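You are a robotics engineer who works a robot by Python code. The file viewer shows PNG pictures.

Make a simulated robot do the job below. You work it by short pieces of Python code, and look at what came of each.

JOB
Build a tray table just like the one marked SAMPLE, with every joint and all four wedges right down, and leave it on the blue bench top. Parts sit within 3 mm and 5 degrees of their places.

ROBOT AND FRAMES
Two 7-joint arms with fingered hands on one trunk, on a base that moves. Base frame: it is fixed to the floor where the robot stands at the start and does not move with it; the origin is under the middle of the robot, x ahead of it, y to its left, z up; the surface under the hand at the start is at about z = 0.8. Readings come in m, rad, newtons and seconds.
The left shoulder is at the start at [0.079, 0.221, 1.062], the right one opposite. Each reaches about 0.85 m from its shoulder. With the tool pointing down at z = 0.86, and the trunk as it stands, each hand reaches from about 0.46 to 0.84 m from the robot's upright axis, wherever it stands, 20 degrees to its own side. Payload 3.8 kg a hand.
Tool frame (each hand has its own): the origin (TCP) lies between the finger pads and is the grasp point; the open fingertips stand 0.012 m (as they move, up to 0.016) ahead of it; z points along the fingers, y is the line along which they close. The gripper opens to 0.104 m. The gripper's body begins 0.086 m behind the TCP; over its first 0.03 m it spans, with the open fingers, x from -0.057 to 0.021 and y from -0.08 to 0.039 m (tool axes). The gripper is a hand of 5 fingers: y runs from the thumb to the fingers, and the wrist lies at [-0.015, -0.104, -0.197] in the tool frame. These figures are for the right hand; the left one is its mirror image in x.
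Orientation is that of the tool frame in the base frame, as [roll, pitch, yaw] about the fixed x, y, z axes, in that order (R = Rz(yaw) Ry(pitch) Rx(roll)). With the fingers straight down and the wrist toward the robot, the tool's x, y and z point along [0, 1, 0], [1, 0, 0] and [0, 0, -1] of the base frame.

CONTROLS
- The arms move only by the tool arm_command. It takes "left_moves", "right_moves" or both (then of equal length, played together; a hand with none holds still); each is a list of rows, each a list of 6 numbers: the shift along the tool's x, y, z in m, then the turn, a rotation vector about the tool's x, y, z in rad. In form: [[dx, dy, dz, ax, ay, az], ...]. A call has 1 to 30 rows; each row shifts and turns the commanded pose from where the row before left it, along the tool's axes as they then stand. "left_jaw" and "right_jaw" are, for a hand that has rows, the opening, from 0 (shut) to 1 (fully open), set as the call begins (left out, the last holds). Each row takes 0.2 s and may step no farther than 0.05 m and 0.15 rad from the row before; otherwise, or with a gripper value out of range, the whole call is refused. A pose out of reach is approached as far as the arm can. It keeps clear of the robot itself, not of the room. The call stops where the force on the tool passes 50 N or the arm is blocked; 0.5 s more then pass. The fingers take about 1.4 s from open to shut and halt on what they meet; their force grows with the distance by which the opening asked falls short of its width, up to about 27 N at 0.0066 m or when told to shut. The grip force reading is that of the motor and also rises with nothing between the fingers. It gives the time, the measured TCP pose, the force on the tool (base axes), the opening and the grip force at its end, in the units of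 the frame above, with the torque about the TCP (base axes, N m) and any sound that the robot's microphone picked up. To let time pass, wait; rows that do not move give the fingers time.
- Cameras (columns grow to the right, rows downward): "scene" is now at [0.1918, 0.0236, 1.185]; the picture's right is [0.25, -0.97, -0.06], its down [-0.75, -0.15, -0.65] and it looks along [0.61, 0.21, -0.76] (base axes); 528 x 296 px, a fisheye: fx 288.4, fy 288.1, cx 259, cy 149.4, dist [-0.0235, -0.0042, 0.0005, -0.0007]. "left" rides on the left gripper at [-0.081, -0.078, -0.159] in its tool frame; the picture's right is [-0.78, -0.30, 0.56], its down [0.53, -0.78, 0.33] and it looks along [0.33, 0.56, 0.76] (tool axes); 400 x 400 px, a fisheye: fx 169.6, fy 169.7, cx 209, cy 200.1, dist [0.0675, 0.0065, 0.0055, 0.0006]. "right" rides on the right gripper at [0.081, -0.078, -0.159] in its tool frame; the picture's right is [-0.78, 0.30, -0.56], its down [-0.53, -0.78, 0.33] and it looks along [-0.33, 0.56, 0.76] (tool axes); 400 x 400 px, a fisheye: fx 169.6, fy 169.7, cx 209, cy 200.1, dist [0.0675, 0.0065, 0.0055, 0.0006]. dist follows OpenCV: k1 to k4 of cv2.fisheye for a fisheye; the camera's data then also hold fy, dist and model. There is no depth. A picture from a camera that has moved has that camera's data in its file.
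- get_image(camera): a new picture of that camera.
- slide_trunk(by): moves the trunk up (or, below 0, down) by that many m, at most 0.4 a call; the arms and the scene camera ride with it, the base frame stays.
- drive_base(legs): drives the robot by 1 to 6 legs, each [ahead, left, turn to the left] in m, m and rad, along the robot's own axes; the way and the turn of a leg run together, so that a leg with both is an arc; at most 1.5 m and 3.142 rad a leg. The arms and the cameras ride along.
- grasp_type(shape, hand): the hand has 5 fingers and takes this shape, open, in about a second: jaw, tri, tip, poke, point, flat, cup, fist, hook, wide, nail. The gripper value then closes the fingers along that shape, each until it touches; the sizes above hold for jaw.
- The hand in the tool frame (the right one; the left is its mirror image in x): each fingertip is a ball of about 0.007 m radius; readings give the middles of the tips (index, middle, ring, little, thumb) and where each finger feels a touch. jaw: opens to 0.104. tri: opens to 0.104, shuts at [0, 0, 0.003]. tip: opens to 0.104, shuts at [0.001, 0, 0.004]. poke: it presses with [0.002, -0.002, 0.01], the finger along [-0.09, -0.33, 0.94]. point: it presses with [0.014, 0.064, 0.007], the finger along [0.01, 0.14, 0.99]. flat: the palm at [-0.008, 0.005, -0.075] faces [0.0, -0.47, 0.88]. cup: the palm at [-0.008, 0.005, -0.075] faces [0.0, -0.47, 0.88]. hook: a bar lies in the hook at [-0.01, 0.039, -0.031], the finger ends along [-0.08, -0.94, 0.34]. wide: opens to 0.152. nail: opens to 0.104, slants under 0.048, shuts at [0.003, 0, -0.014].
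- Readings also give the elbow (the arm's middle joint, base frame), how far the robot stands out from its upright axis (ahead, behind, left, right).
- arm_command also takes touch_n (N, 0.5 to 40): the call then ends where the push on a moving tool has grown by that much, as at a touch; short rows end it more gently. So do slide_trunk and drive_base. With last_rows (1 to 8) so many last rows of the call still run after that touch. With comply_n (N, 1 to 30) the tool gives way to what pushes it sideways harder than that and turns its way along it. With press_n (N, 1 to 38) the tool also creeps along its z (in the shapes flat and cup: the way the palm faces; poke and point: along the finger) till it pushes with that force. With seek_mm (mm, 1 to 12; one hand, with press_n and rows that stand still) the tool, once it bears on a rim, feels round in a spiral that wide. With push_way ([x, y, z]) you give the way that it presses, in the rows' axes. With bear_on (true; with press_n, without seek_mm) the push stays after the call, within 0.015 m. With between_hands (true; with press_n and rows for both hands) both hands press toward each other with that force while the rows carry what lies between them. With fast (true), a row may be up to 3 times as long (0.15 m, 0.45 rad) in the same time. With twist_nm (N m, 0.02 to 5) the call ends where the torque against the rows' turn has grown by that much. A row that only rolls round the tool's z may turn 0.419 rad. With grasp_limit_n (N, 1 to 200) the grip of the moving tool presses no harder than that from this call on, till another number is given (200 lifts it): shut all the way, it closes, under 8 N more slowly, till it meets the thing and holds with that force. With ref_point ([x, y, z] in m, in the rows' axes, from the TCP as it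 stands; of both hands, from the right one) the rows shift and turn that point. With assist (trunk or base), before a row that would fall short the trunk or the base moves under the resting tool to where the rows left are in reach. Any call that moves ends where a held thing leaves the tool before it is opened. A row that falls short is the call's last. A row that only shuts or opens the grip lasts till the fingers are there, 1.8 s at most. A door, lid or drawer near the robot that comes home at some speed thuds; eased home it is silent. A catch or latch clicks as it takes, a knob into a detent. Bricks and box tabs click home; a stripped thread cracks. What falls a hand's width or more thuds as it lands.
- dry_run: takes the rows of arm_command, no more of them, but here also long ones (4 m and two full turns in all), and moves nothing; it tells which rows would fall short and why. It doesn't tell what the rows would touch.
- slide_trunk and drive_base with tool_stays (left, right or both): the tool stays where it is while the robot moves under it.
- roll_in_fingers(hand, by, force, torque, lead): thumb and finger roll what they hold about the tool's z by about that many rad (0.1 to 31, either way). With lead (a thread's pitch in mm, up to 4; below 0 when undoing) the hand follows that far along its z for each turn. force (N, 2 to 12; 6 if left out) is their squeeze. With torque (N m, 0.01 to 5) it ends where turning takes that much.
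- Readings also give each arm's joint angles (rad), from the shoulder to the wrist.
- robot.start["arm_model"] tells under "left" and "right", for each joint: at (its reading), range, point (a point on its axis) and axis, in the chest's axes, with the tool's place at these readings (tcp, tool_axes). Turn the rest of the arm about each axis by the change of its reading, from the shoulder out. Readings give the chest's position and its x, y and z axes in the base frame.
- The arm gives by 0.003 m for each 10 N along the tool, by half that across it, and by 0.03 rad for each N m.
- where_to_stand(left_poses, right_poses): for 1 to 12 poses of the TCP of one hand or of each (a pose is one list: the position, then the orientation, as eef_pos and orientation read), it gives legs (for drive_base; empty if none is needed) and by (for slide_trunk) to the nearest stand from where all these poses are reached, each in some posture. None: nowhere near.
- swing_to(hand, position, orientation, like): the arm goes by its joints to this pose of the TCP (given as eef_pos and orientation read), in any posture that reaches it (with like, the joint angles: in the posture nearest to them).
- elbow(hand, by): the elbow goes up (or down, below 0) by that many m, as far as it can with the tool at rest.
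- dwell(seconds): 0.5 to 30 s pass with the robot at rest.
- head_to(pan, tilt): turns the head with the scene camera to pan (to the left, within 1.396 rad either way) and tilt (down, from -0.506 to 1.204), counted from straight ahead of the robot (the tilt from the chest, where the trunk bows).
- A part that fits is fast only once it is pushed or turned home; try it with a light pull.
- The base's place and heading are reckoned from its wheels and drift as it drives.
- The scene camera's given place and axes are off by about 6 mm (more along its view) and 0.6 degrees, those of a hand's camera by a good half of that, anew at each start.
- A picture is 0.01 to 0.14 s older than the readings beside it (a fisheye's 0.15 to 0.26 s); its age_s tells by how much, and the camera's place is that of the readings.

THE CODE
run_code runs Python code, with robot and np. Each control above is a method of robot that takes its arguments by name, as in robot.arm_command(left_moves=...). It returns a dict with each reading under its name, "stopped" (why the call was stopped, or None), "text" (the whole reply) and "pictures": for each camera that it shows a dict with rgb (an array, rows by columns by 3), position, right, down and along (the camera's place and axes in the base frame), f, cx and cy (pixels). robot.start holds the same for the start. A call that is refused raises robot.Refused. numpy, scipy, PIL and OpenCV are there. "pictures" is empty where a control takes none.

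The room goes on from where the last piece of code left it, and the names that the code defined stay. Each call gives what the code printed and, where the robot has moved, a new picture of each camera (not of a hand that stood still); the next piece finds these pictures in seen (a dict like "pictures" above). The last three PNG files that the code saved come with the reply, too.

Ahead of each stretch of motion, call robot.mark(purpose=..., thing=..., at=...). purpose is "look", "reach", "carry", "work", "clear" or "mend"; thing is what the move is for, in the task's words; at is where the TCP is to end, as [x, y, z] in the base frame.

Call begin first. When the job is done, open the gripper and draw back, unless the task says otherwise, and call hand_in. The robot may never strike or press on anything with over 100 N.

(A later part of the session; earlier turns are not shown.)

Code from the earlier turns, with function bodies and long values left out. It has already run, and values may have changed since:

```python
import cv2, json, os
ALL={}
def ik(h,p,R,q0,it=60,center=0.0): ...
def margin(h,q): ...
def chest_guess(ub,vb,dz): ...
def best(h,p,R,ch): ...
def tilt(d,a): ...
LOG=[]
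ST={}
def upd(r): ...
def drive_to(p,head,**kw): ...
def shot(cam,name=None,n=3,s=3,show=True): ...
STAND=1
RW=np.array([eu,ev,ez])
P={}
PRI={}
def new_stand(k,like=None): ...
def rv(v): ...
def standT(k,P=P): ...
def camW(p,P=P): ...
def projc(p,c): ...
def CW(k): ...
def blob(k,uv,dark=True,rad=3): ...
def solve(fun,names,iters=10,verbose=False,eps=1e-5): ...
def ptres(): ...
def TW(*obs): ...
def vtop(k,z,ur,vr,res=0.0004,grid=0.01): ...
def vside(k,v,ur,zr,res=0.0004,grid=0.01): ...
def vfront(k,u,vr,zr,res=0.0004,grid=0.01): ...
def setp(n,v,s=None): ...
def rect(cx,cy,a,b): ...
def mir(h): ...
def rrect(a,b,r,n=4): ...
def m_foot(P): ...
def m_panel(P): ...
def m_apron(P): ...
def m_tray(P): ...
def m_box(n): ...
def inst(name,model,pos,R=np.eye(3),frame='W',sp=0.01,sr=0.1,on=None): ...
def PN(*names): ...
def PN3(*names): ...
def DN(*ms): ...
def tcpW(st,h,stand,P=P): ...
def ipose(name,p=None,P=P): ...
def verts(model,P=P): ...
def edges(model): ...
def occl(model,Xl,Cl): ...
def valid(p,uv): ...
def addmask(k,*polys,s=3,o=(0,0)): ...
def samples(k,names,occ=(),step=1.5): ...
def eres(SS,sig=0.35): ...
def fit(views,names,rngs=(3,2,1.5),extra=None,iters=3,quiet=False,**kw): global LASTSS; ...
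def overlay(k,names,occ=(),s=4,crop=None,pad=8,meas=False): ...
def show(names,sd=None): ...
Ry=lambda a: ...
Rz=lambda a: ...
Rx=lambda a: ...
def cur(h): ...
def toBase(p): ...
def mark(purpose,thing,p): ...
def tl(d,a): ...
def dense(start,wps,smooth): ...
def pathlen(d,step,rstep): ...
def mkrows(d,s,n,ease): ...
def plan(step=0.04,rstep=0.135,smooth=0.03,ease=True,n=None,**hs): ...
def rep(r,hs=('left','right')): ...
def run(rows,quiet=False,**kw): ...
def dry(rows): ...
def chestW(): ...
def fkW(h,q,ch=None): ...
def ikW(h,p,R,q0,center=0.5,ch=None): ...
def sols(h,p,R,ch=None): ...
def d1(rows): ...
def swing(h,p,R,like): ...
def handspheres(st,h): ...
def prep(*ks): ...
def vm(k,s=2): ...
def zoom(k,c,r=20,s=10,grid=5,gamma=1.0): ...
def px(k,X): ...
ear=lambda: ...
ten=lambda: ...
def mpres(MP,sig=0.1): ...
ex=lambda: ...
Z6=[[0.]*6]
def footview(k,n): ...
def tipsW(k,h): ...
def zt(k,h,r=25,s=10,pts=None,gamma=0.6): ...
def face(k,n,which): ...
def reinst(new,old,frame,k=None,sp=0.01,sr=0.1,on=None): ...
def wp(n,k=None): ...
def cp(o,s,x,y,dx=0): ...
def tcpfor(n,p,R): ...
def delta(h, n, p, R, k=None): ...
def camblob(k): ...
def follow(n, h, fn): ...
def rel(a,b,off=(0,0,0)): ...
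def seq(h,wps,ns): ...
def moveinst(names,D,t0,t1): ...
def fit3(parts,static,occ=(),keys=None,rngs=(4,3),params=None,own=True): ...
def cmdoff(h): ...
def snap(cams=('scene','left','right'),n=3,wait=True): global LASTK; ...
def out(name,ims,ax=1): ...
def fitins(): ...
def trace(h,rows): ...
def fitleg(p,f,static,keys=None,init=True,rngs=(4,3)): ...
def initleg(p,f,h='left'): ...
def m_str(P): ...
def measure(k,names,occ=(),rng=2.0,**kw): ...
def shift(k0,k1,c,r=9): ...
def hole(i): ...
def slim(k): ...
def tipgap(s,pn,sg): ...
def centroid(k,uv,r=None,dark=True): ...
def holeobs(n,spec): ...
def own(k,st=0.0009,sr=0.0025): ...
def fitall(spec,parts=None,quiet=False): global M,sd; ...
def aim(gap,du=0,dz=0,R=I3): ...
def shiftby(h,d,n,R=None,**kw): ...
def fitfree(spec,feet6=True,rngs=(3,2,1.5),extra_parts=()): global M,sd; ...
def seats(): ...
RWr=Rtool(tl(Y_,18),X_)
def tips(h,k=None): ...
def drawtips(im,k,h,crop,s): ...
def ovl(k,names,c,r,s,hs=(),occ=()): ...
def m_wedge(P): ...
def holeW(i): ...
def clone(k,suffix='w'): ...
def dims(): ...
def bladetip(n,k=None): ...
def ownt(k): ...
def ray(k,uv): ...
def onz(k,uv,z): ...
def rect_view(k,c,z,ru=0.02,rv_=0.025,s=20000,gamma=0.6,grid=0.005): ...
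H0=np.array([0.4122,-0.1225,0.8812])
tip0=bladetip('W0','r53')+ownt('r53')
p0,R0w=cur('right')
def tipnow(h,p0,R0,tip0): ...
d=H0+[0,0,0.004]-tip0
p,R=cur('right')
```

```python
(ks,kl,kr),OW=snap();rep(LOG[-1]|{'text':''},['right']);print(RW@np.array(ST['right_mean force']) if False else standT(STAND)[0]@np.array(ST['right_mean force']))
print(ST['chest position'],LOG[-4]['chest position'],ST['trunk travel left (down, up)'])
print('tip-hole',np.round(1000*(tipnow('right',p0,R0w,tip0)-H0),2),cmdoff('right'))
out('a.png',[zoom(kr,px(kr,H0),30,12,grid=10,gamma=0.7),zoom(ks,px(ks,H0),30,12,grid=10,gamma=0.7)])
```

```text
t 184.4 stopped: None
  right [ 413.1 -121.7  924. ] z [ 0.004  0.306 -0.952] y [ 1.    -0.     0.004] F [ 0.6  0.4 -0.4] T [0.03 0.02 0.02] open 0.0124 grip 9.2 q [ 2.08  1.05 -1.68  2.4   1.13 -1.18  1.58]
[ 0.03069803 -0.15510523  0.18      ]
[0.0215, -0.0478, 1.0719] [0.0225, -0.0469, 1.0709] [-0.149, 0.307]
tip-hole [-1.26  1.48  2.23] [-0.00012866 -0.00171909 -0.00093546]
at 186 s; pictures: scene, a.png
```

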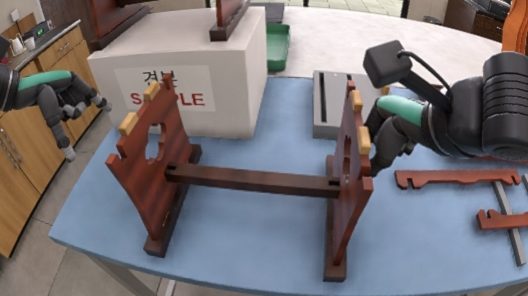

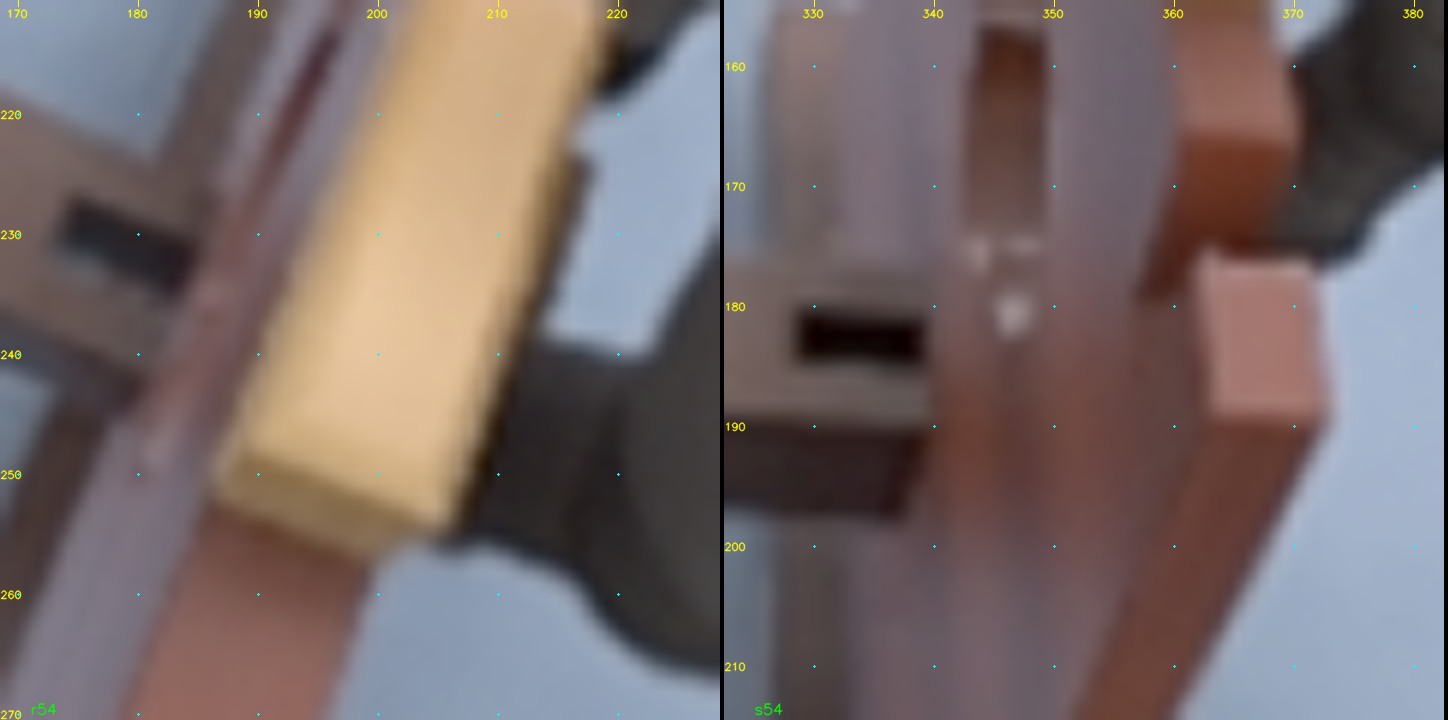

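```python
def err(): return tipnow('right',p0,R0w,tip0)-H0
e=err();r=shiftby('right',[-e[0],-e[1],0.0003],1,quiet=True);print(np.round(err()*1000,2))
e=err()
if np.abs(e[:2]).max()<0.0007:
    r=shiftby('right',[-e[0]*0.5,-e[1]*0.5,-0.009],3,touch_n=3);print(np.round(err()*1000,2))
```

```text
[-0.33 -2.41  1.33]
at 189 s; pictures: scene
```

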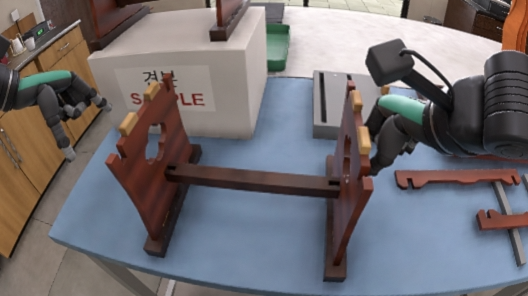

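```python
c=cmdoff('right');e=err();print(np.round(c*1000,2),np.round(e*1000,2))
d=-(e+c*0.6);d[2]=0.0003
r=shiftby('right',d,1,quiet=True);print(np.round(err()*1000,2),r['right_contact_force'])
e=err()
if np.abs(e[:2]).max()<0.0008:
    r=shiftby('right',[-e[0]*0.5,-e[1]*0.5,-0.009],3,touch_n=3);print(np.round(err()*1000,2))
```

```text
[0.23 0.91 0.27] [-0.33 -2.41  1.33]
[-0.53  0.4   2.93] [0.1, -0.1, 1.2]
t 193.1 stopped: None
  right [ 415.4 -122.2  914.6] z [ 0.004  0.305 -0.952] y [1.    0.001 0.004] F [-1.6 -0.1 -1.1] T [-0.01  0.01  0.02] open 0.0115 grip 8.8 q [ 2.06  1.04 -1.69  2.4   1.1  -1.17  1.59]
  > right_touch: [[0.0001, 0.0089, 0.0042], -, -, -, [-0.0005, -0.0091, 0.0028]]
  > right joints allow a turn about the tool's z of: [1.745, -4.189]
[ 1.05  0.98 -7.17]
at 193 s; pictures: scene, right
```

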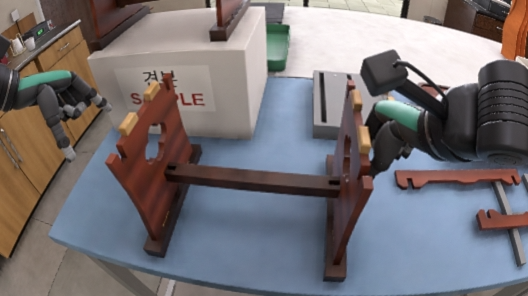

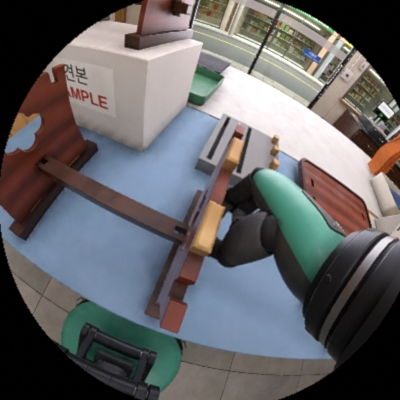

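```python
mark('work','first wedge',[0.414,-0.1225,0.896])
r=shiftby('right',[-0.0008,-0.0004,-0.022],6,touch_n=5);print(np.round(err()*1000,2))
(ks,kl,kr),OW=snap();print(standT(STAND)[0]@np.array(ST['right_mean force']),ST['right_touch'])
out('a.png',[zoom(kr,px(kr,H0),36,10,grid=10,gamma=0.7),zoom(kl,px(kl,H0),36,10,grid=10,gamma=0.7)])
```

```text
t 195.5 stopped: stopped in row 6 (right hand): the force on the tool changed by as much as was asked; the commanded pose now lies on the row's line, as far along as the tool got
  right [ 414.9 -123.2  896.8] z [ 0.006  0.307 -0.952] y [1.    0.    0.006] F [-0.7  0.5  1.6] T [-0.   -0.01  0.01] open 0.0118 grip 8.9 q [ 2.02  1.05 -1.71  2.41  1.03 -1.15  1.61]
  > right_touch: [[0.0013, 0.0089, 0.0039], -, -, -, [-0.0001, -0.0091, 0.003]]
  > right joints allow a turn about the tool's z of: [2.443, -4.189]
  > stopped in row 6 (right hand): the force on the tool changed by as much as was asked; the commanded pose now lies on the row's line, as far along as the tool got
[  0.6    0.1  -24.97]
[-0.18301766 -0.09489223  1.39      ] [[0.0018, 0.0092, 0.0035], None, None, None, [-0.0001, -0.0088, 0.0025]]
at 198 s; pictures: scene, right, a.png
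```

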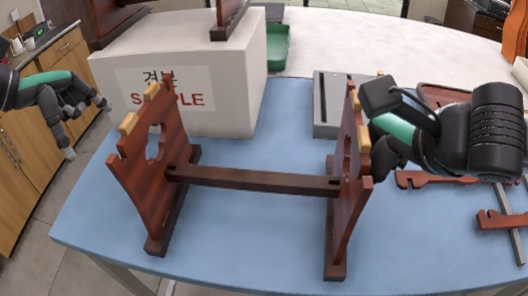

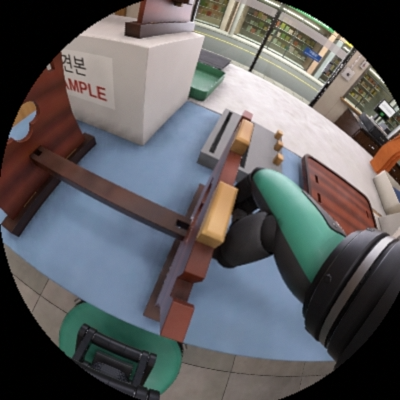

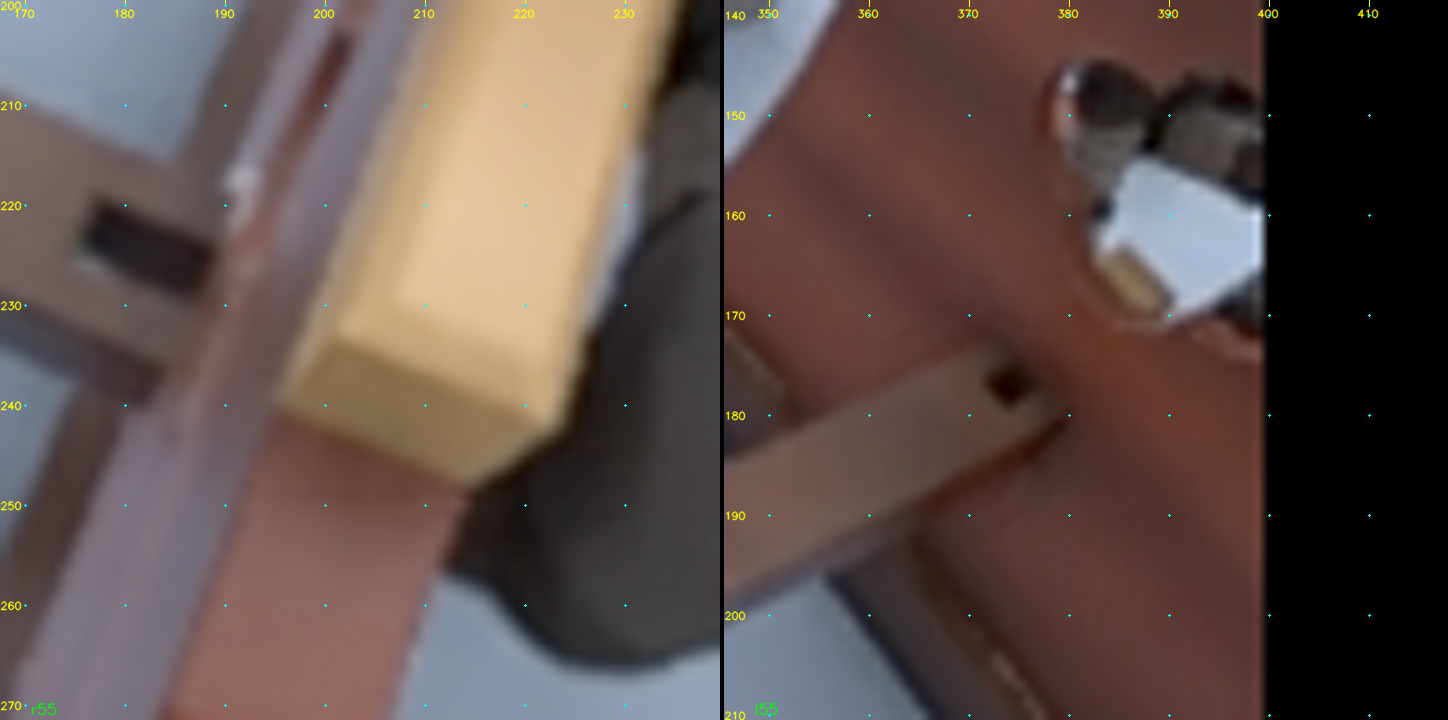

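```python
p,R=cur('right')
pw=np.array([P['w1.x'],P['w1.y']+0.0003,0.849]);pg=pw-0.003*RWr[:,2]
mark('clear','first wedge',p+[0,-0.02,0.035])
r=run({'right_moves':Z6},right_jaw=0.32,quiet=True)
mark('reach','second wedge',pg)
c=cmdoff('right');print(c)
pg_=pg-c-[0.001,0,0]
rows=plan(right=[(p+[0,-0.018,0.03],RWr),(np.array([0.5,-0.2,0.935]),RWr),(pg_+[0,0,0.05],RWr),(pg_,RWr)],smooth=0.025,step=0.035)
print(np.round([t[0] for t in trace('right',rows['right_moves'])],4))
r=run(rows)
(ks,kl,kr),OW=snap();print(pg,cur('right')[0],tips('right')[[0,4]].mean(0))
inst('Wa','wedge',H0);
out('a.png',[ovl(kr,['w1'],px(kr,pw),36,10,['right']),ovl(kr,['Wa'],px(kr,H0),36,10,[],['pR4','str2'])])
```

```text
[-0.00044703  0.00011153 -0.00118539]
[[ 0.4151 -0.133   0.9128]
 [ 0.4325 -0.1533  0.9284]
 [ 0.4588 -0.1715  0.931 ]
 [ 0.4852 -0.1895  0.9334]
 [ 0.5142 -0.2027  0.9321]
 [ 0.5449 -0.2099  0.9266]
 [ 0.5757 -0.2167  0.9209]
 [ 0.6065 -0.2235  0.9152]
 [ 0.6373 -0.2302  0.9095]
 [ 0.6658 -0.2365  0.8981]
 [ 0.6718 -0.2378  0.8675]
 [ 0.6718 -0.2378  0.853 ]]
t 202.9 stopped: None
  right [ 670.5 -238.3  852.3] z [-0.005  0.313 -0.95 ] y [ 1.     0.001 -0.005] F [-0.6 -0.6  0.3] T [0.01 0.05 0.  ] open 0.0313 grip 0.0 q [ 1.83  0.77 -1.68  1.31  1.48 -0.78  0.7 ]
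  > right joints allow a turn about the tool's z of: [1.571, -1.047]
[ 0.67233121 -0.23772527  0.85185317] [ 0.67021674 -0.23842309  0.8524    ] [ 0.67014614 -0.23655505  0.84880411]
at 205 s; pictures: scene, right, a.png
```

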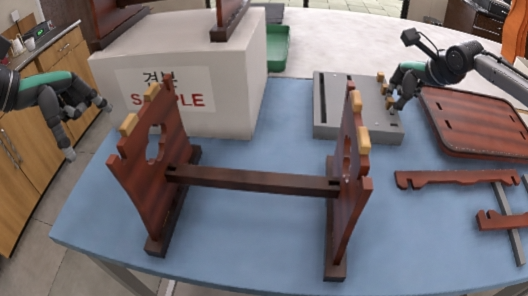

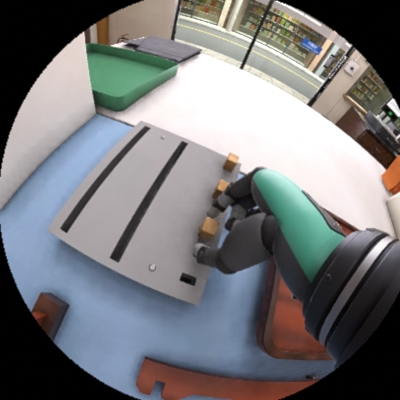

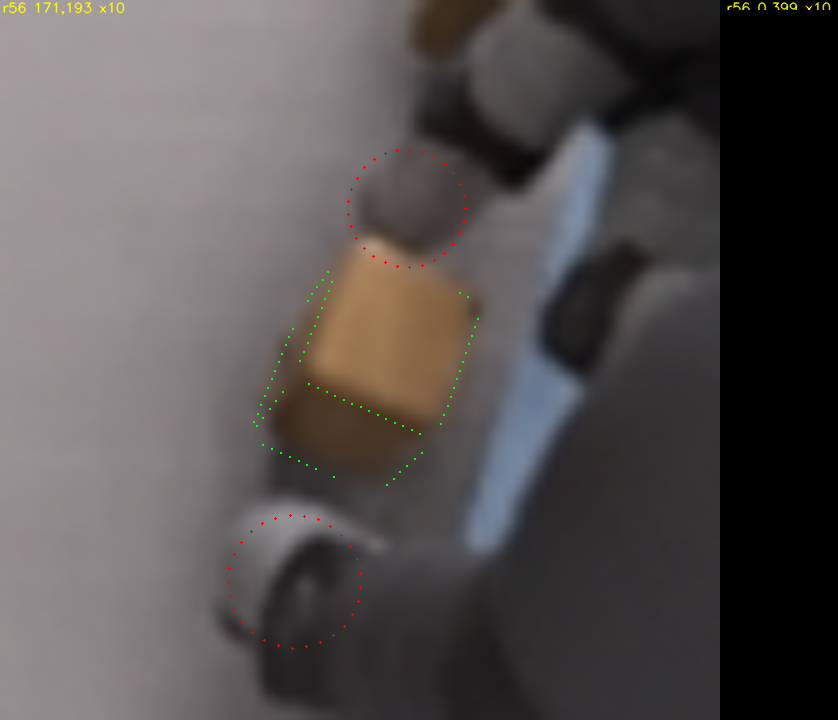

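```python
r=shiftby('right',[0.0024,-0.0004,0],1,quiet=True)
r=run({'right_moves':Z6},right_jaw=0,grasp_limit_n=9);print(ST['right_fingertips'])
pgr=cur('right');
inst('tmp','wedge',[0.6727,-0.2372,0.8362]);reinst('W1','tmp','right',None,sp=0.002,sr=0.05)
# clearance checker
def boxd(X,lo,hi): 
    d=np.maximum(np.maximum(np.array(lo)-X,X-np.array(hi)),0);return np.linalg.norm(d,axis=-1)
OBS={'pR':([0.312,-0.113,0.8],[0.513,-0.102,1.003]),'pL':([0.314,0.154,0.8],[0.515,0.165,1.003]),'sbox':([0.572,0.053,0.8],[0.85,0.38,1.0]),'samp':([0.586,0.06,1.0],[0.86,0.42,1.215]),'bench':([0.276,-0.72,0.7],[0.83,0.41,0.7997]),'rack':([0.591,-0.257,0.8],[0.81,-0.067,0.836])}
def armpts(h,p,R,q,ch=None):
    sg=1 if h=='right' else -1
    _,_,Pj=fkW(h,q,ch);sh,el,wr=Pj[1],Pj[3],Pj[5]
    pts=[('upper',sh+(el-sh)*t,0.05) for t in np.linspace(0.3,1,6)]+[('fore',el+(wr-el)*t,0.042) for t in np.linspace(0,1,8)]
    for nm,x,r_ in (('wrist',[-0.015,-0.104,-0.197],0.045),('palm',[-0.015,-0.06,-0.15],0.042),('palm',[-0.017,-0.02,-0.11],0.04),('knuck',[-0.03,0.02,-0.085],0.028),('knuck',[-0.04,0.0,-0.07],0.018),('cam',[0.081,-0.085,-0.17],0.03)):
        pts.append((nm,p+R@(np.array(x)*[sg,1,1]),r_))
    return pts
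def clear(h,poses,q0=None,ch=None,obs=None,verbose=True):
    q=np.array(ST[h+'_joint angles'] if q0 is None else q0);obs=obs or OBS;res=[]
    for p,R in poses:
        q,e=ikW(h,p,R,q,ch=ch);best_=(9,)
        for nm,X,r_ in armpts(h,p,R,q,ch):
            for o,(lo,hi) in obs.items():
                d=boxd(X,lo,hi)-r_
                if d<best_[0]: best_=(d,nm,o)
        res.append((best_,e,q))
        if verbose: print(np.round(p,3),'clr %.3f %s-%s'%best_,'e %.4f'%e,'marg %.2f'%margin(h,q).min(),np.round(q,2),'elb',np.round(fkW(h,q,ch)[2][3],2))
    return res
Rs_=ipose('str2')[0];H2=holeW(2);print(H2)
pt,Rt=tcpfor('W1',H2+[0,-0.024,0.0265+0.010],rv([0,0,-0.005]))
p,R=cur('right')
wps=[(p+[0,0,0.05],R),(np.array([0.62,-0.2,1.0]),Rt),(np.array([0.52,-0.09,1.075]),Rt),(np.array([0.44,0.04,1.04]),Rt),(pt,Rt)]
rows=plan(right=wps,smooth=0.04);print(robot.dry_run(**rows)['text'][:300])
_=clear('right',trace('right',rows['right_moves']))
```

```text
t 209.4 stopped: None
  right [ 672.3 -238.8  851.7] z [-0.005  0.311 -0.95 ] y [ 1.    -0.    -0.005] F [1.9 0.1 0.2] T [-0.01 -0.04  0.  ] open 0.0098 grip 8.7 q [ 1.83  0.76 -1.68  1.29  1.48 -0.78  0.69]
  > left_mean force: [0.07, -0.03, 0.07]
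  > right_mean force: [0.44, 0.26, 0.13]
  > right_touch: [[0.0017, 0.0069, 0.0053], -, -, -, [-0.0007, -0.0107, 0.003]]
  > right joints allow a turn about the tool's z of: [1.396, -1.047]
[[0.0014, 0.0119, 0.0051], [-0.0092, -0.0024, -0.0522], [-0.0237, -0.0073, -0.0601], [-0.0362, -0.0068, -0.0658], [-0.0001, -0.0157, 0.0031]]
[0.41525961 0.14650023 0.88032217]
every row is in reach
right fingertips at the last pose, as now bent (base frame): [[0.343, 0.284, 0.927], [0.341, 0.253, 0.98], [0.344, 0.235, 0.982], [0.349, 0.224, 0.984], [0.318, 0.272, 0.928]]
[ 0.672 -0.239  0.875] clr 0.084 knuck-rack e 0.0000 marg 1.06 [ 1.76  0.77 -1.51  1.3   1.41 -0.89  0.68] elb [ 0.27 -0.45  1.05]
[ 0.664 -0.233  0.912] clr 0.117 knuck-rack e 0.0000 marg 1.01 [ 1.77  0.78 -1.41  1.34  1.38 -1.    0.7 ] elb [ 0.27 -0.46  1.06]
[ 0.649 -0.222  0.945] clr 0.133 cam-pR e 0.0000 marg 0.93 [ 1.8   0.79 -1.36  1.41  1.36 -1.08  0.76] elb [ 0.27 -0.46  1.07]
[ 0.632 -0.209  0.977] clr 0.149 cam-pR e 0.0000 marg 0.85 [ 1.84  0.8  -1.34  1.48  1.36 -1.15  0.82] elb [ 0.26 -0.46  1.08]
[ 0.612 -0.19   1.004] clr 0.140 palm-pR e 0.0000 marg 0.79 [ 1.9   0.8  -1.34  1.55  1.37 -1.21  0.89] elb [ 0.26 -0.46  1.09]
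[ 0.589 -0.166  1.023] clr 0.128 palm-pR e 0.0000 marg 0.75 [ 1.96  0.79 -1.35  1.63  1.37 -1.26  0.99] elb [ 0.26 -0.46  1.1 ]
[ 0.566 -0.141  1.041] clr 0.119 knuck-pR e 0.0000 marg 0.71 [ 2.02  0.77 -1.37  1.7   1.39 -1.29  1.08] elb [ 0.26 -0.46  1.12]
[ 0.543 -0.115  1.058] clr 0.111 knuck-pR e 0.0000 marg 0.68 [ 2.08  0.74 -1.39  1.75  1.41 -1.33  1.17] elb [ 0.27 -0.45  1.13]
[ 0.52  -0.087  1.068] clr 0.106 knuck-pR e 0.0000 marg 0.65 [ 2.14  0.69 -1.41  1.79  1.42 -1.35  1.26] elb [ 0.27 -0.44  1.15]
[ 0.498 -0.055  1.066] clr 0.099 knuck-pR e 0.0000 marg 0.64 [ 2.17  0.63 -1.43  1.83  1.41 -1.36  1.37] elb [ 0.28 -0.42  1.16]
[ 0.479 -0.023  1.057] clr 0.092 knuck-pR e 0.0000 marg 0.64 [ 2.19  0.57 -1.45  1.87  1.4  -1.37  1.48] elb [ 0.28 -0.4   1.16]
[0.459 0.009 1.048] clr 0.094 knuck-pR e 0.0000 marg 0.63 [ 2.21  0.49 -1.47  1.89  1.38 -1.37  1.58] elb [ 0.29 -0.38  1.17]
[0.442 0.04  1.033] clr 0.099 knuck-pR e 0.0000 marg 0.62 [ 2.21  0.4  -1.5   1.89  1.35 -1.37  1.68] elb [ 0.3  -0.36  1.17]
[0.432 0.065 1.006] clr 0.104 knuck-pR e 0.0000 marg 0.62 [ 2.19  0.32 -1.54  1.9   1.29 -1.35  1.76] elb [ 0.31 -0.34  1.17]
[0.425 0.088 0.976] clr 0.097 palm-pL e 0.0000 marg 0.63 [ 2.15  0.25 -1.58  1.89  1.22 -1.34  1.84] elb [ 0.31 -0.32  1.16]
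[0.418 0.111 0.946] clr 0.063 palm-pL e 0.0000 marg 0.57 [ 2.1   0.17 -1.61  1.86  1.15 -1.34  1.9 ] elb [ 0.32 -0.29  1.14]
[0.415 0.121 0.932] clr 0.048 palm-pL e 0.0000 marg 0.54 [ 2.07  0.13 -1.62  1.85  1.11 -1.34  1.92] elb [ 0.32 -0.28  1.14]
at 210 s; pictures: scene, right
```

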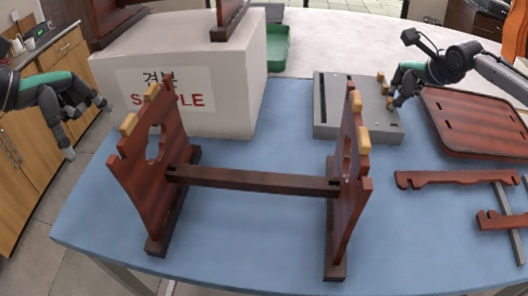

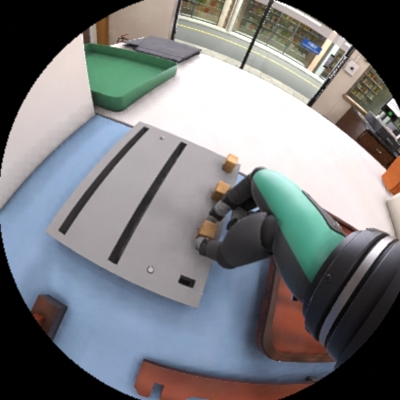

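```python
def chain(h,*parts):
    # parts: ('seq',wps,ns) or ('plan',wps,kw); rows chained from the current pose
    st=cur(h);rows=[]
    for kind,wps,a in parts:
        if kind=='seq':
            for w,n in zip(wps,a):
                d=dense(st,[w],0);rows+=mkrows(d,pathlen(d,0.04,0.135),n,False);st=w
        else:
            d=dense(st,wps,a.get('smooth',0.03));L_=pathlen(d,a.get('step',0.04),a.get('rstep',0.135));n=a.get('n') or int(np.ceil(L_[-1]+0.95));rows+=mkrows(d,L_,n,a.get('ease',True));st=wps[-1]
    return {h+'_moves':rows}
mark('carry','second wedge',[0.4153,0.1465,0.896])
rows=chain('right',('seq',[(p+[0,0,0.006],R),(p+[0,0,0.018],R),(p+[0,0,0.036],R)],[1,1,1]),('plan',[(p+[0,0,0.07],R)]+wps[1:],dict(smooth=0.04)))
r=run(rows)
(ks,kl,kr),OW=snap()
out('a.png',[ovl(kr,['W1','str2','pL2','fB1'],px(kr,H2),50,8,['right']),zoom(kr,px(kr,H2),50,8,grid=10,gamma=0.7)])
out('b.png',[ovl(ks,['W1','str2','pL2','fB1'],px(ks,H2)+[5,-10],40,10,['right']),zoom(ks,px(ks,H2)+[5,-10],40,10,grid=10,gamma=0.7)])
```

```text
t 214.3 stopped: None
  right [417.5 121.6 930.1] z [-0.002  0.31  -0.951] y [ 1.    -0.007 -0.004] F [ 0.3  0.4 -0.1] T [ 0.    0.03 -0.02] open 0.0095 grip 9.1 q [ 2.18  0.12 -1.72  1.84  1.19 -1.24  1.97]
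  > right_touch: [[0.0008, 0.007, 0.0049], -, -, -, [0.0014, -0.0115, 0.0031]]
  > right joints allow a turn about the tool's z of: [1.745, -1.047]
at 217 s; pictures: scene, right, a.png, b.png
```

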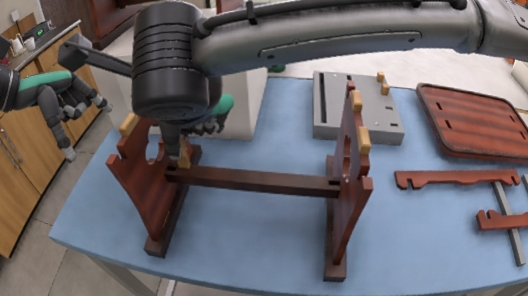

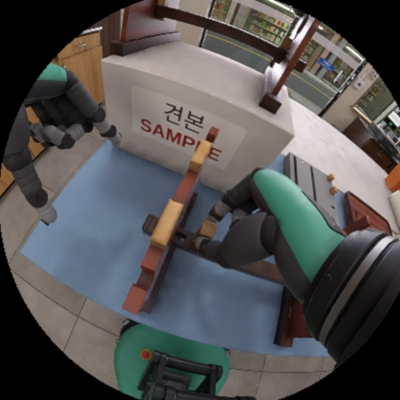

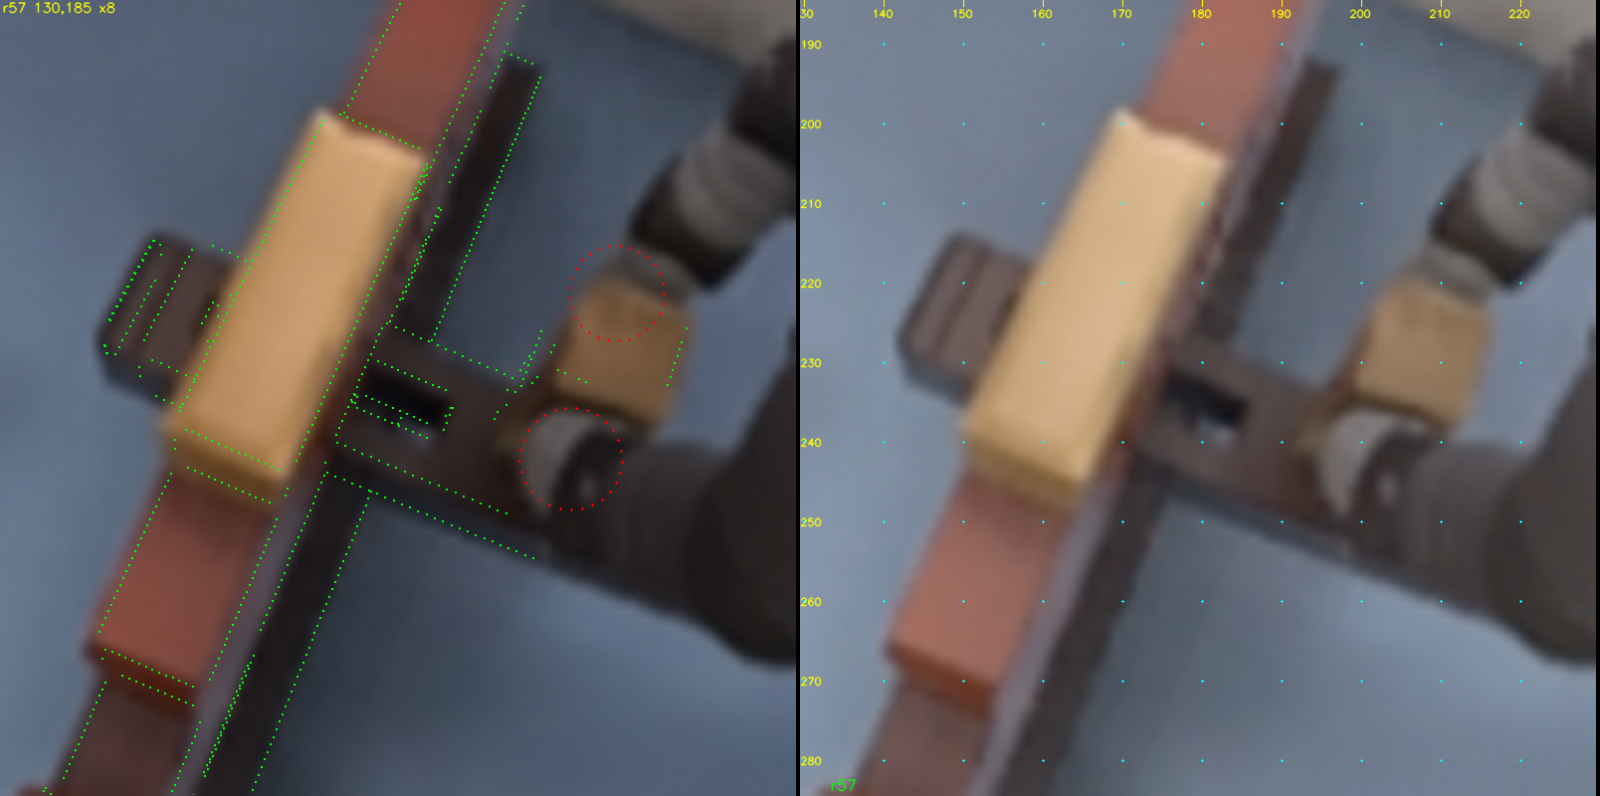

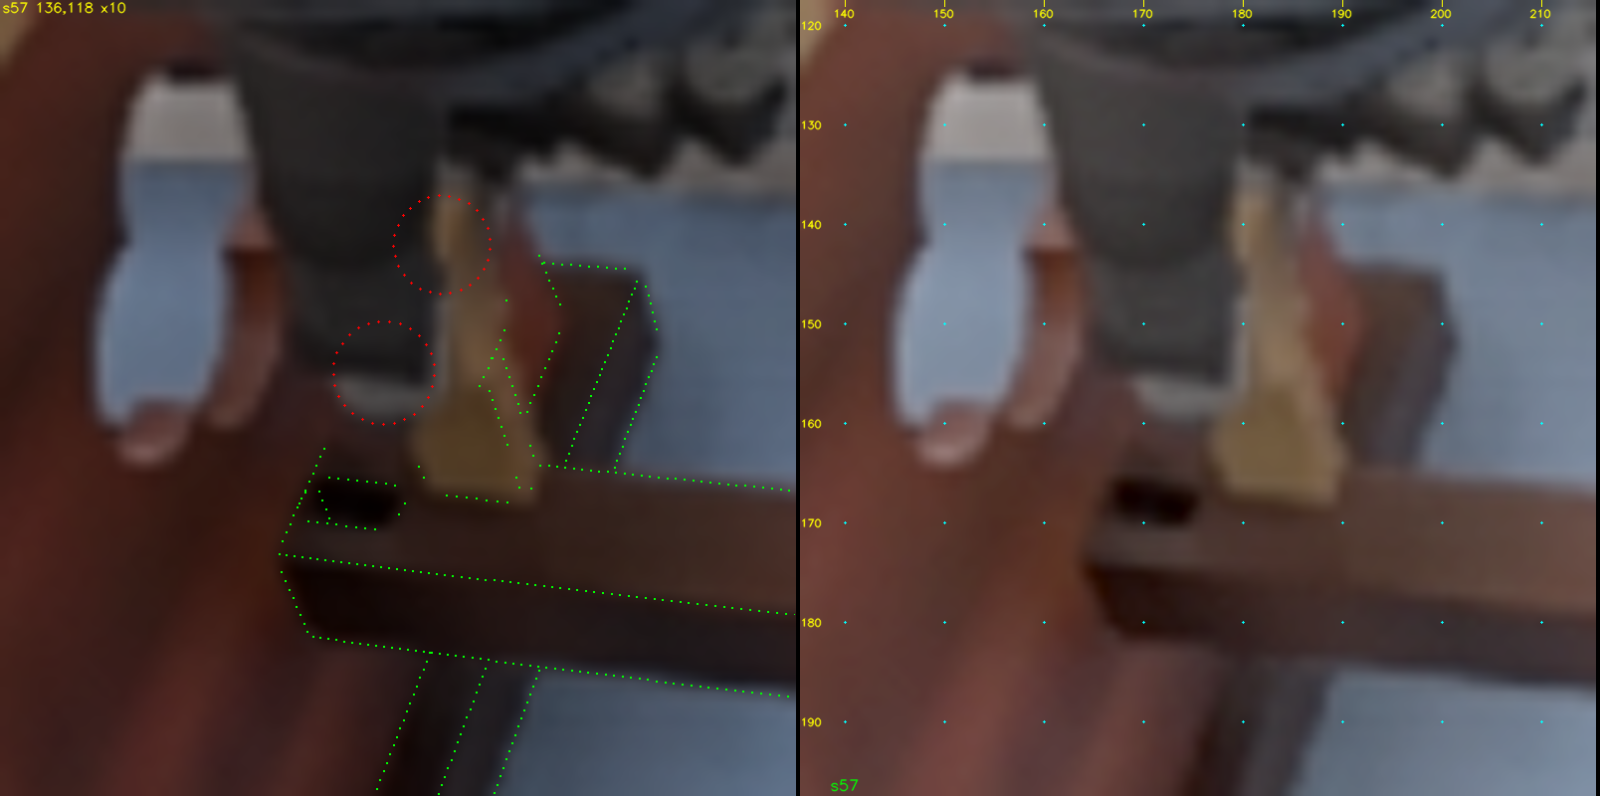

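```python
fitfree({},feet6=False);seats()
print('own r',[round(P[n]*1000,2) for n in PN('o_'+kr)],'own s',[round(P[n]*1000,2) for n in PN('o_'+ks)])
H2=holeW(2);print(H2)
out('a.png',[rect_view(kr,H2,H2[2],0.018,0.02,gamma=0.5),rect_view(ks,H2,H2[2],0.018,0.02,gamma=0.5)])
addmask(clone(kr),[(193.5,240),(197,236),(205,236),(213,239.5),(240,239),(240,265),(193.5,265)],s=1)
addmask(clone(ks),[(160,120),(180,120),(180.5,157),(177.5,160.5),(160,160.5)],[(160,120),(200,120),(200,136.5),(160,136.5)],s=1)
P['wd.L']=0.0265;PRI['wd.L']=(0.0265,0.001)
sd=fit({kr+'w':(['W1'],[]),ks+'w':(['W1'],[])},PN('W1')+['wd.c'],rngs=(2,1.5,1.2))
print([round(sd[n]*1000,2) for n in PN('W1')],P['wd.c']);wp('W1',kr);print(bladetip('W1',kr),bladetip('W1',kr)+ownt(kr))
out('b.png',[ovl(kr+'w',['W1'],[204,230],20,18),ovl(ks+'w',['W1'],[180,155],20,18)])
```

```text
n 2939 mad px 0.089
str2 [414.5  27.2 871. ] rot mrad [ 1.  12.5  1. ]
pR4 [ 413.9 -107.5  991.4] rot mrad [ 0.4 -0.8  0.7]
fA3 [ 413.6 -108.2  799.7] rot mrad [0.  0.  1.9]
pL2 [414.7 159.2 990.6] rot mrad [-1.6  0.   5.5]
fB1 [414.5 158.9 799.7] rot mrad [0.  0.  6.3]
pL2 off nominal along stretcher mm -1.97; pR4 off nominal along stretcher mm -0.9; feet spacing 267.09
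own r [np.float64(0.74), np.float64(-0.72), np.float64(-0.11), np.float64(0.97), np.float64(-0.22), np.float64(3.43)] own s [np.float64(-0.18), np.float64(0.09), np.float64(-0.42), np.float64(-0.35), np.float64(-0.51), np.float64(0.82)]
[0.41447079 0.147046   0.88097627]
n 63 mad px 0.166
[np.float64(0.17), np.float64(0.36), np.float64(0.52), np.float64(10.28), np.float64(10.61), np.float64(19.75)] 4.462342060876199e-05
W1 [415.  121.5 915.9] rot mrad [-31.5   7.9  14.8]
[0.41477107 0.12068734 0.88945029] [0.41551387 0.11996836 0.88933826]
at 217 s; pictures: a.png, b.png
```

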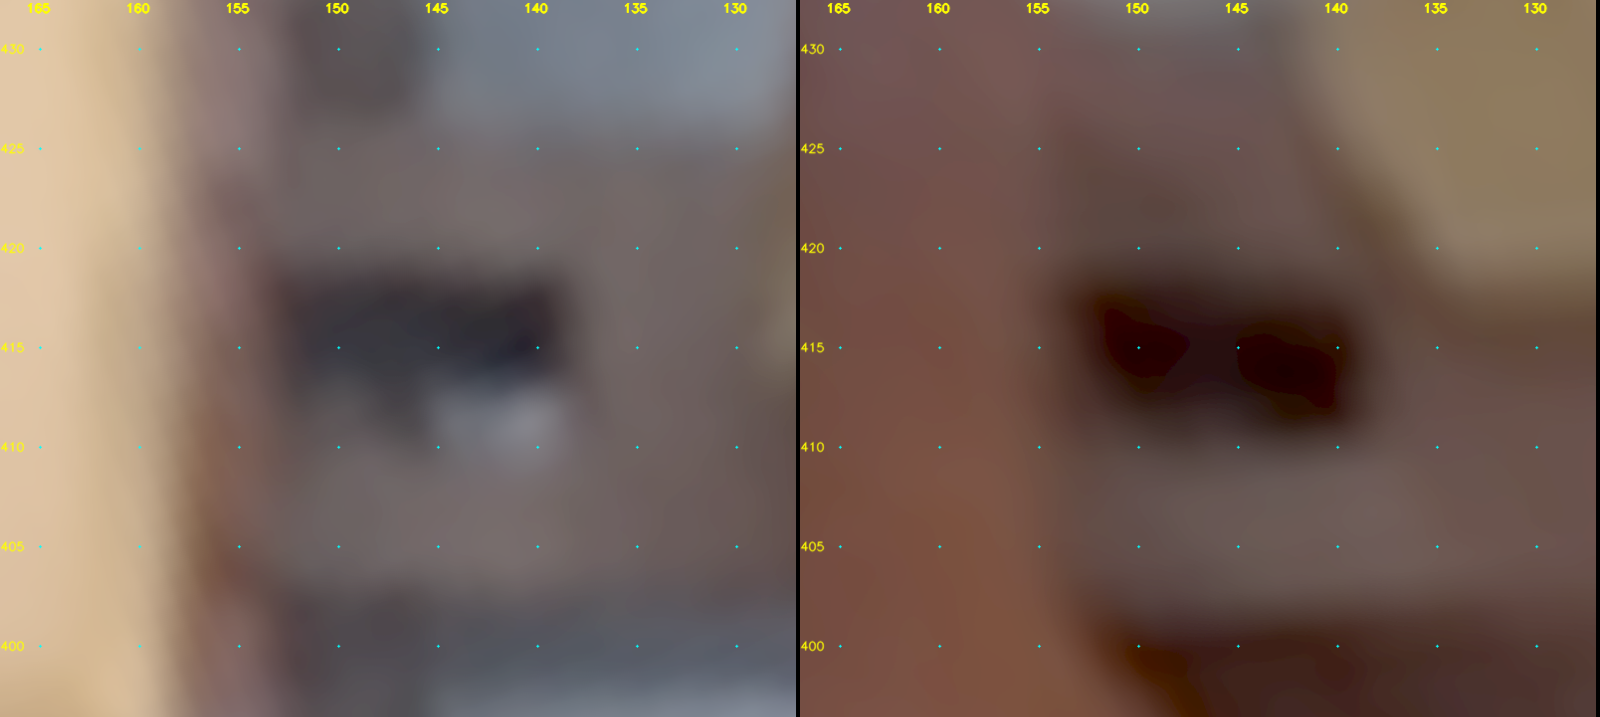

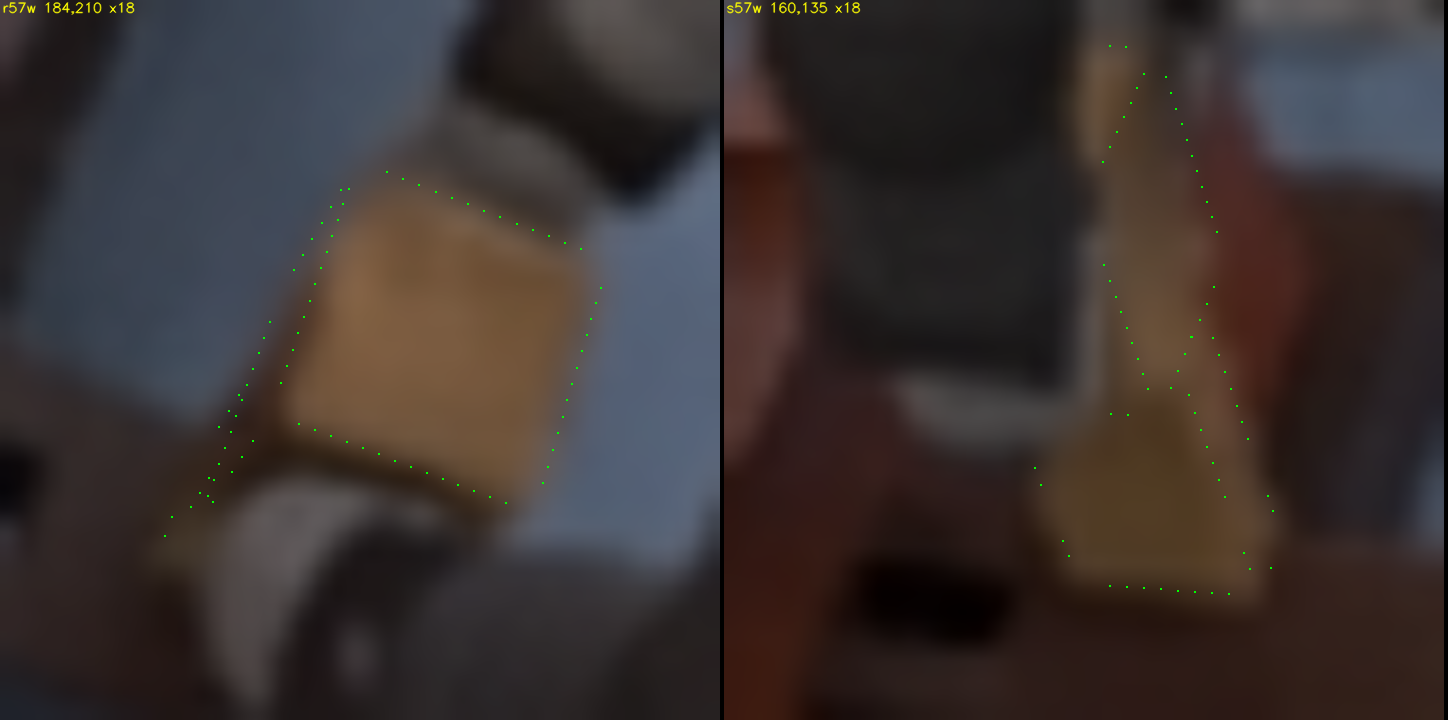

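```python
p0,R0w=cur('right');tip0=np.array([0.4152,0.1203,0.8893]);H0=np.array([0.4141,0.1467,0.8810])
tl_=R0w.T@(tip0-p0);Rn=rv([0.045,-0.005,-0.008])@R0w
c=cmdoff('right');print(c)
pt=H0+[0,0,0.0035]-Rn@tl_-c*0.7
r=run(seq('right',[(p0+(pt-p0)*[0.8,0.8,0.6],Rn),(pt,Rn)],[2,2]))
(ks,kl,kr),OW=snap();print(np.round(err()*1000,2),standT(STAND)[0]@np.array(ST['right_mean force']),cmdoff('right'))
out('b.png',[ovl(ks,['W1','str2','pL2','fB1'],px(ks,H2)+[0,-5],26,15,['right']),zoom(ks,px(ks,H2)+[0,-5],26,15,grid=10,gamma=0.6)])
```

```text
[-2.41404464e-05  2.62496319e-04  1.84032826e-03]
t 220.0 stopped: None
  right [416.3 145.7 925.1] z [ 0.009  0.354 -0.935] y [ 1.    -0.018  0.002] F [-0.3  0.3  0.6] T [-0.02  0.01  0.01] open 0.0086 grip 9.3 q [ 2.15  0.06 -1.72  1.8   1.14 -1.23  2.03]
  > right_touch: [[0.0009, 0.0078, 0.0052], -, -, -, [0.0008, -0.0097, 0.0026]]
  > right joints allow a turn about the tool's z of: [1.571, -1.047]
[ 1.01 -0.52  3.77] [ 0.19697074  0.00158997 -0.47      ] [-0.0009831   0.00077357  0.00041697]
at 223 s; pictures: scene, right, b.png
```

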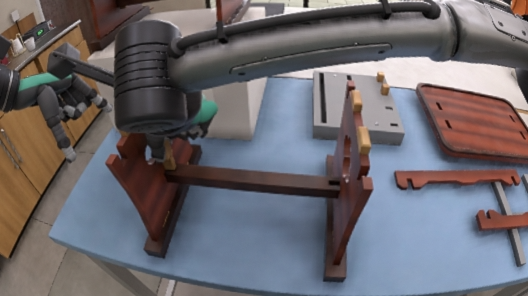

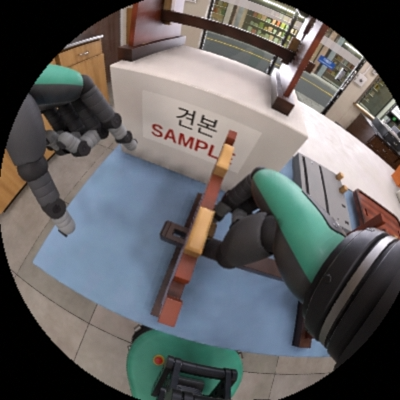

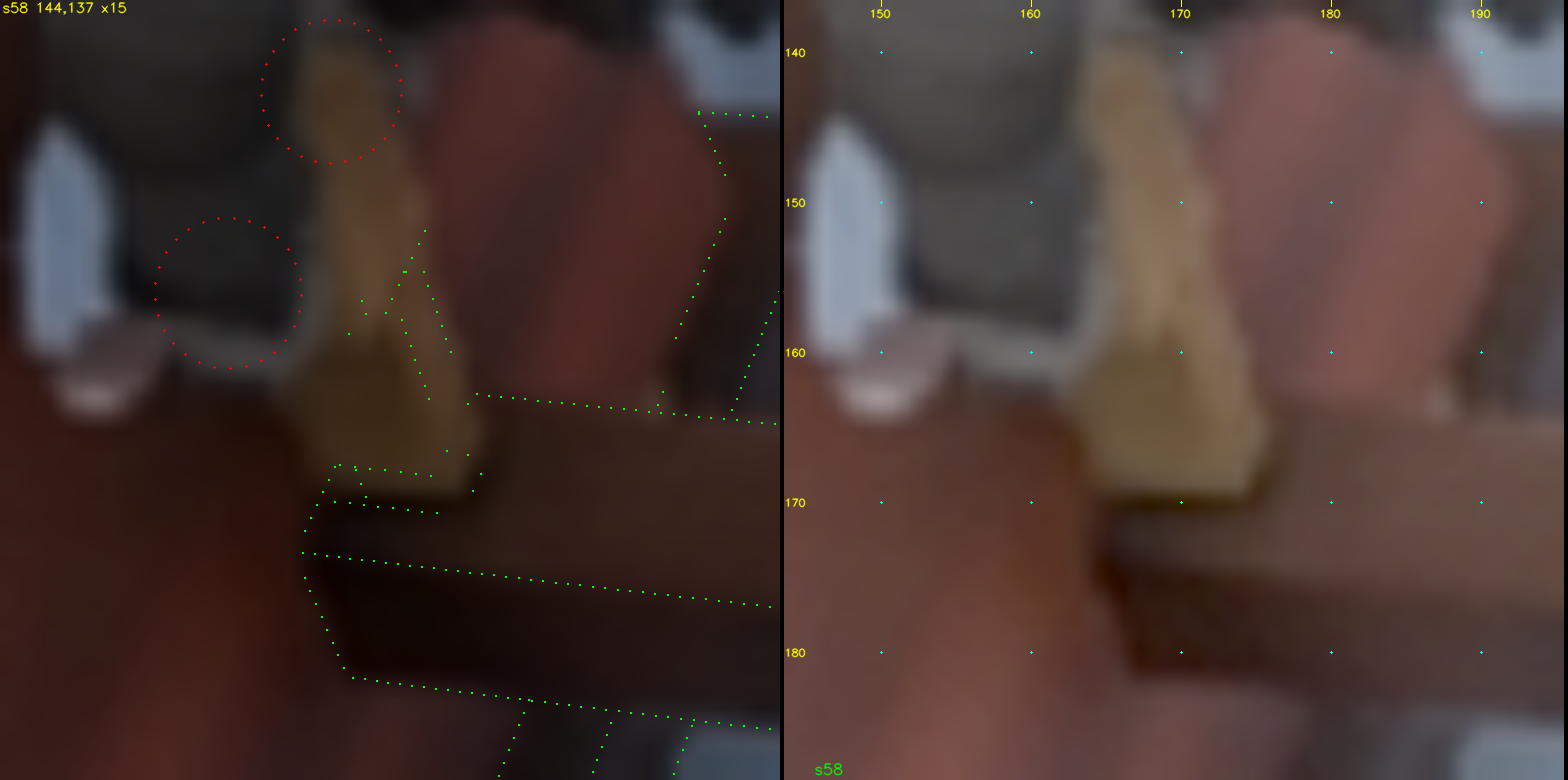

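```python
fitfree({},feet6=False);seats()
print('own r',[round(P[n]*1000,2) for n in PN('o_'+kr)],'own s',[round(P[n]*1000,2) for n in PN('o_'+ks)])
H2=holeW(2);print(H2)
addmask(clone(ks),[(140,120),(163,120),(165.5,158),(162,162.5),(140,162.5)],[(140,120),(200,120),(200,139),(140,139)],s=1)
out('b.png',[ovl(ks+'w',['W1','str2','pL2'],px(ks,H2)+[0,-5],20,20),rect_view(kr,holeW(3),H2[2],0.018,0.02,gamma=0.5)]);print(holeW(3))
```

```text
n 2789 mad px 0.091
str2 [414.6  26.5 870.7] rot mrad [ 0.1 21.1  0.4]
pR4 [ 414.1 -107.9  991.1] rot mrad [ 1.3 -1.   1.2]
fA3 [ 413.6 -108.4  799.7] rot mrad [0.  0.  2.3]
pL2 [414.8 159.3 990.5] rot mrad [ 0.2 -0.2  7.3]
fB1 [414.5 158.9 799.7] rot mrad [0.  0.  7.2]
pL2 off nominal along stretcher mm -0.92; pR4 off nominal along stretcher mm -0.47; feet spacing 267.31
own r [np.float64(-0.77), np.float64(-0.87), np.float64(-0.22), np.float64(0.28), np.float64(-0.19), np.float64(1.2)] own s [np.float64(-0.17), np.float64(-0.55), np.float64(-0.34), np.float64(0.36), np.float64(-0.53), np.float64(1.33)]
[0.41479786 0.14632913 0.88059105]
[0.41478559 0.17409925 0.88059441]
at 223 s; pictures: b.png
```

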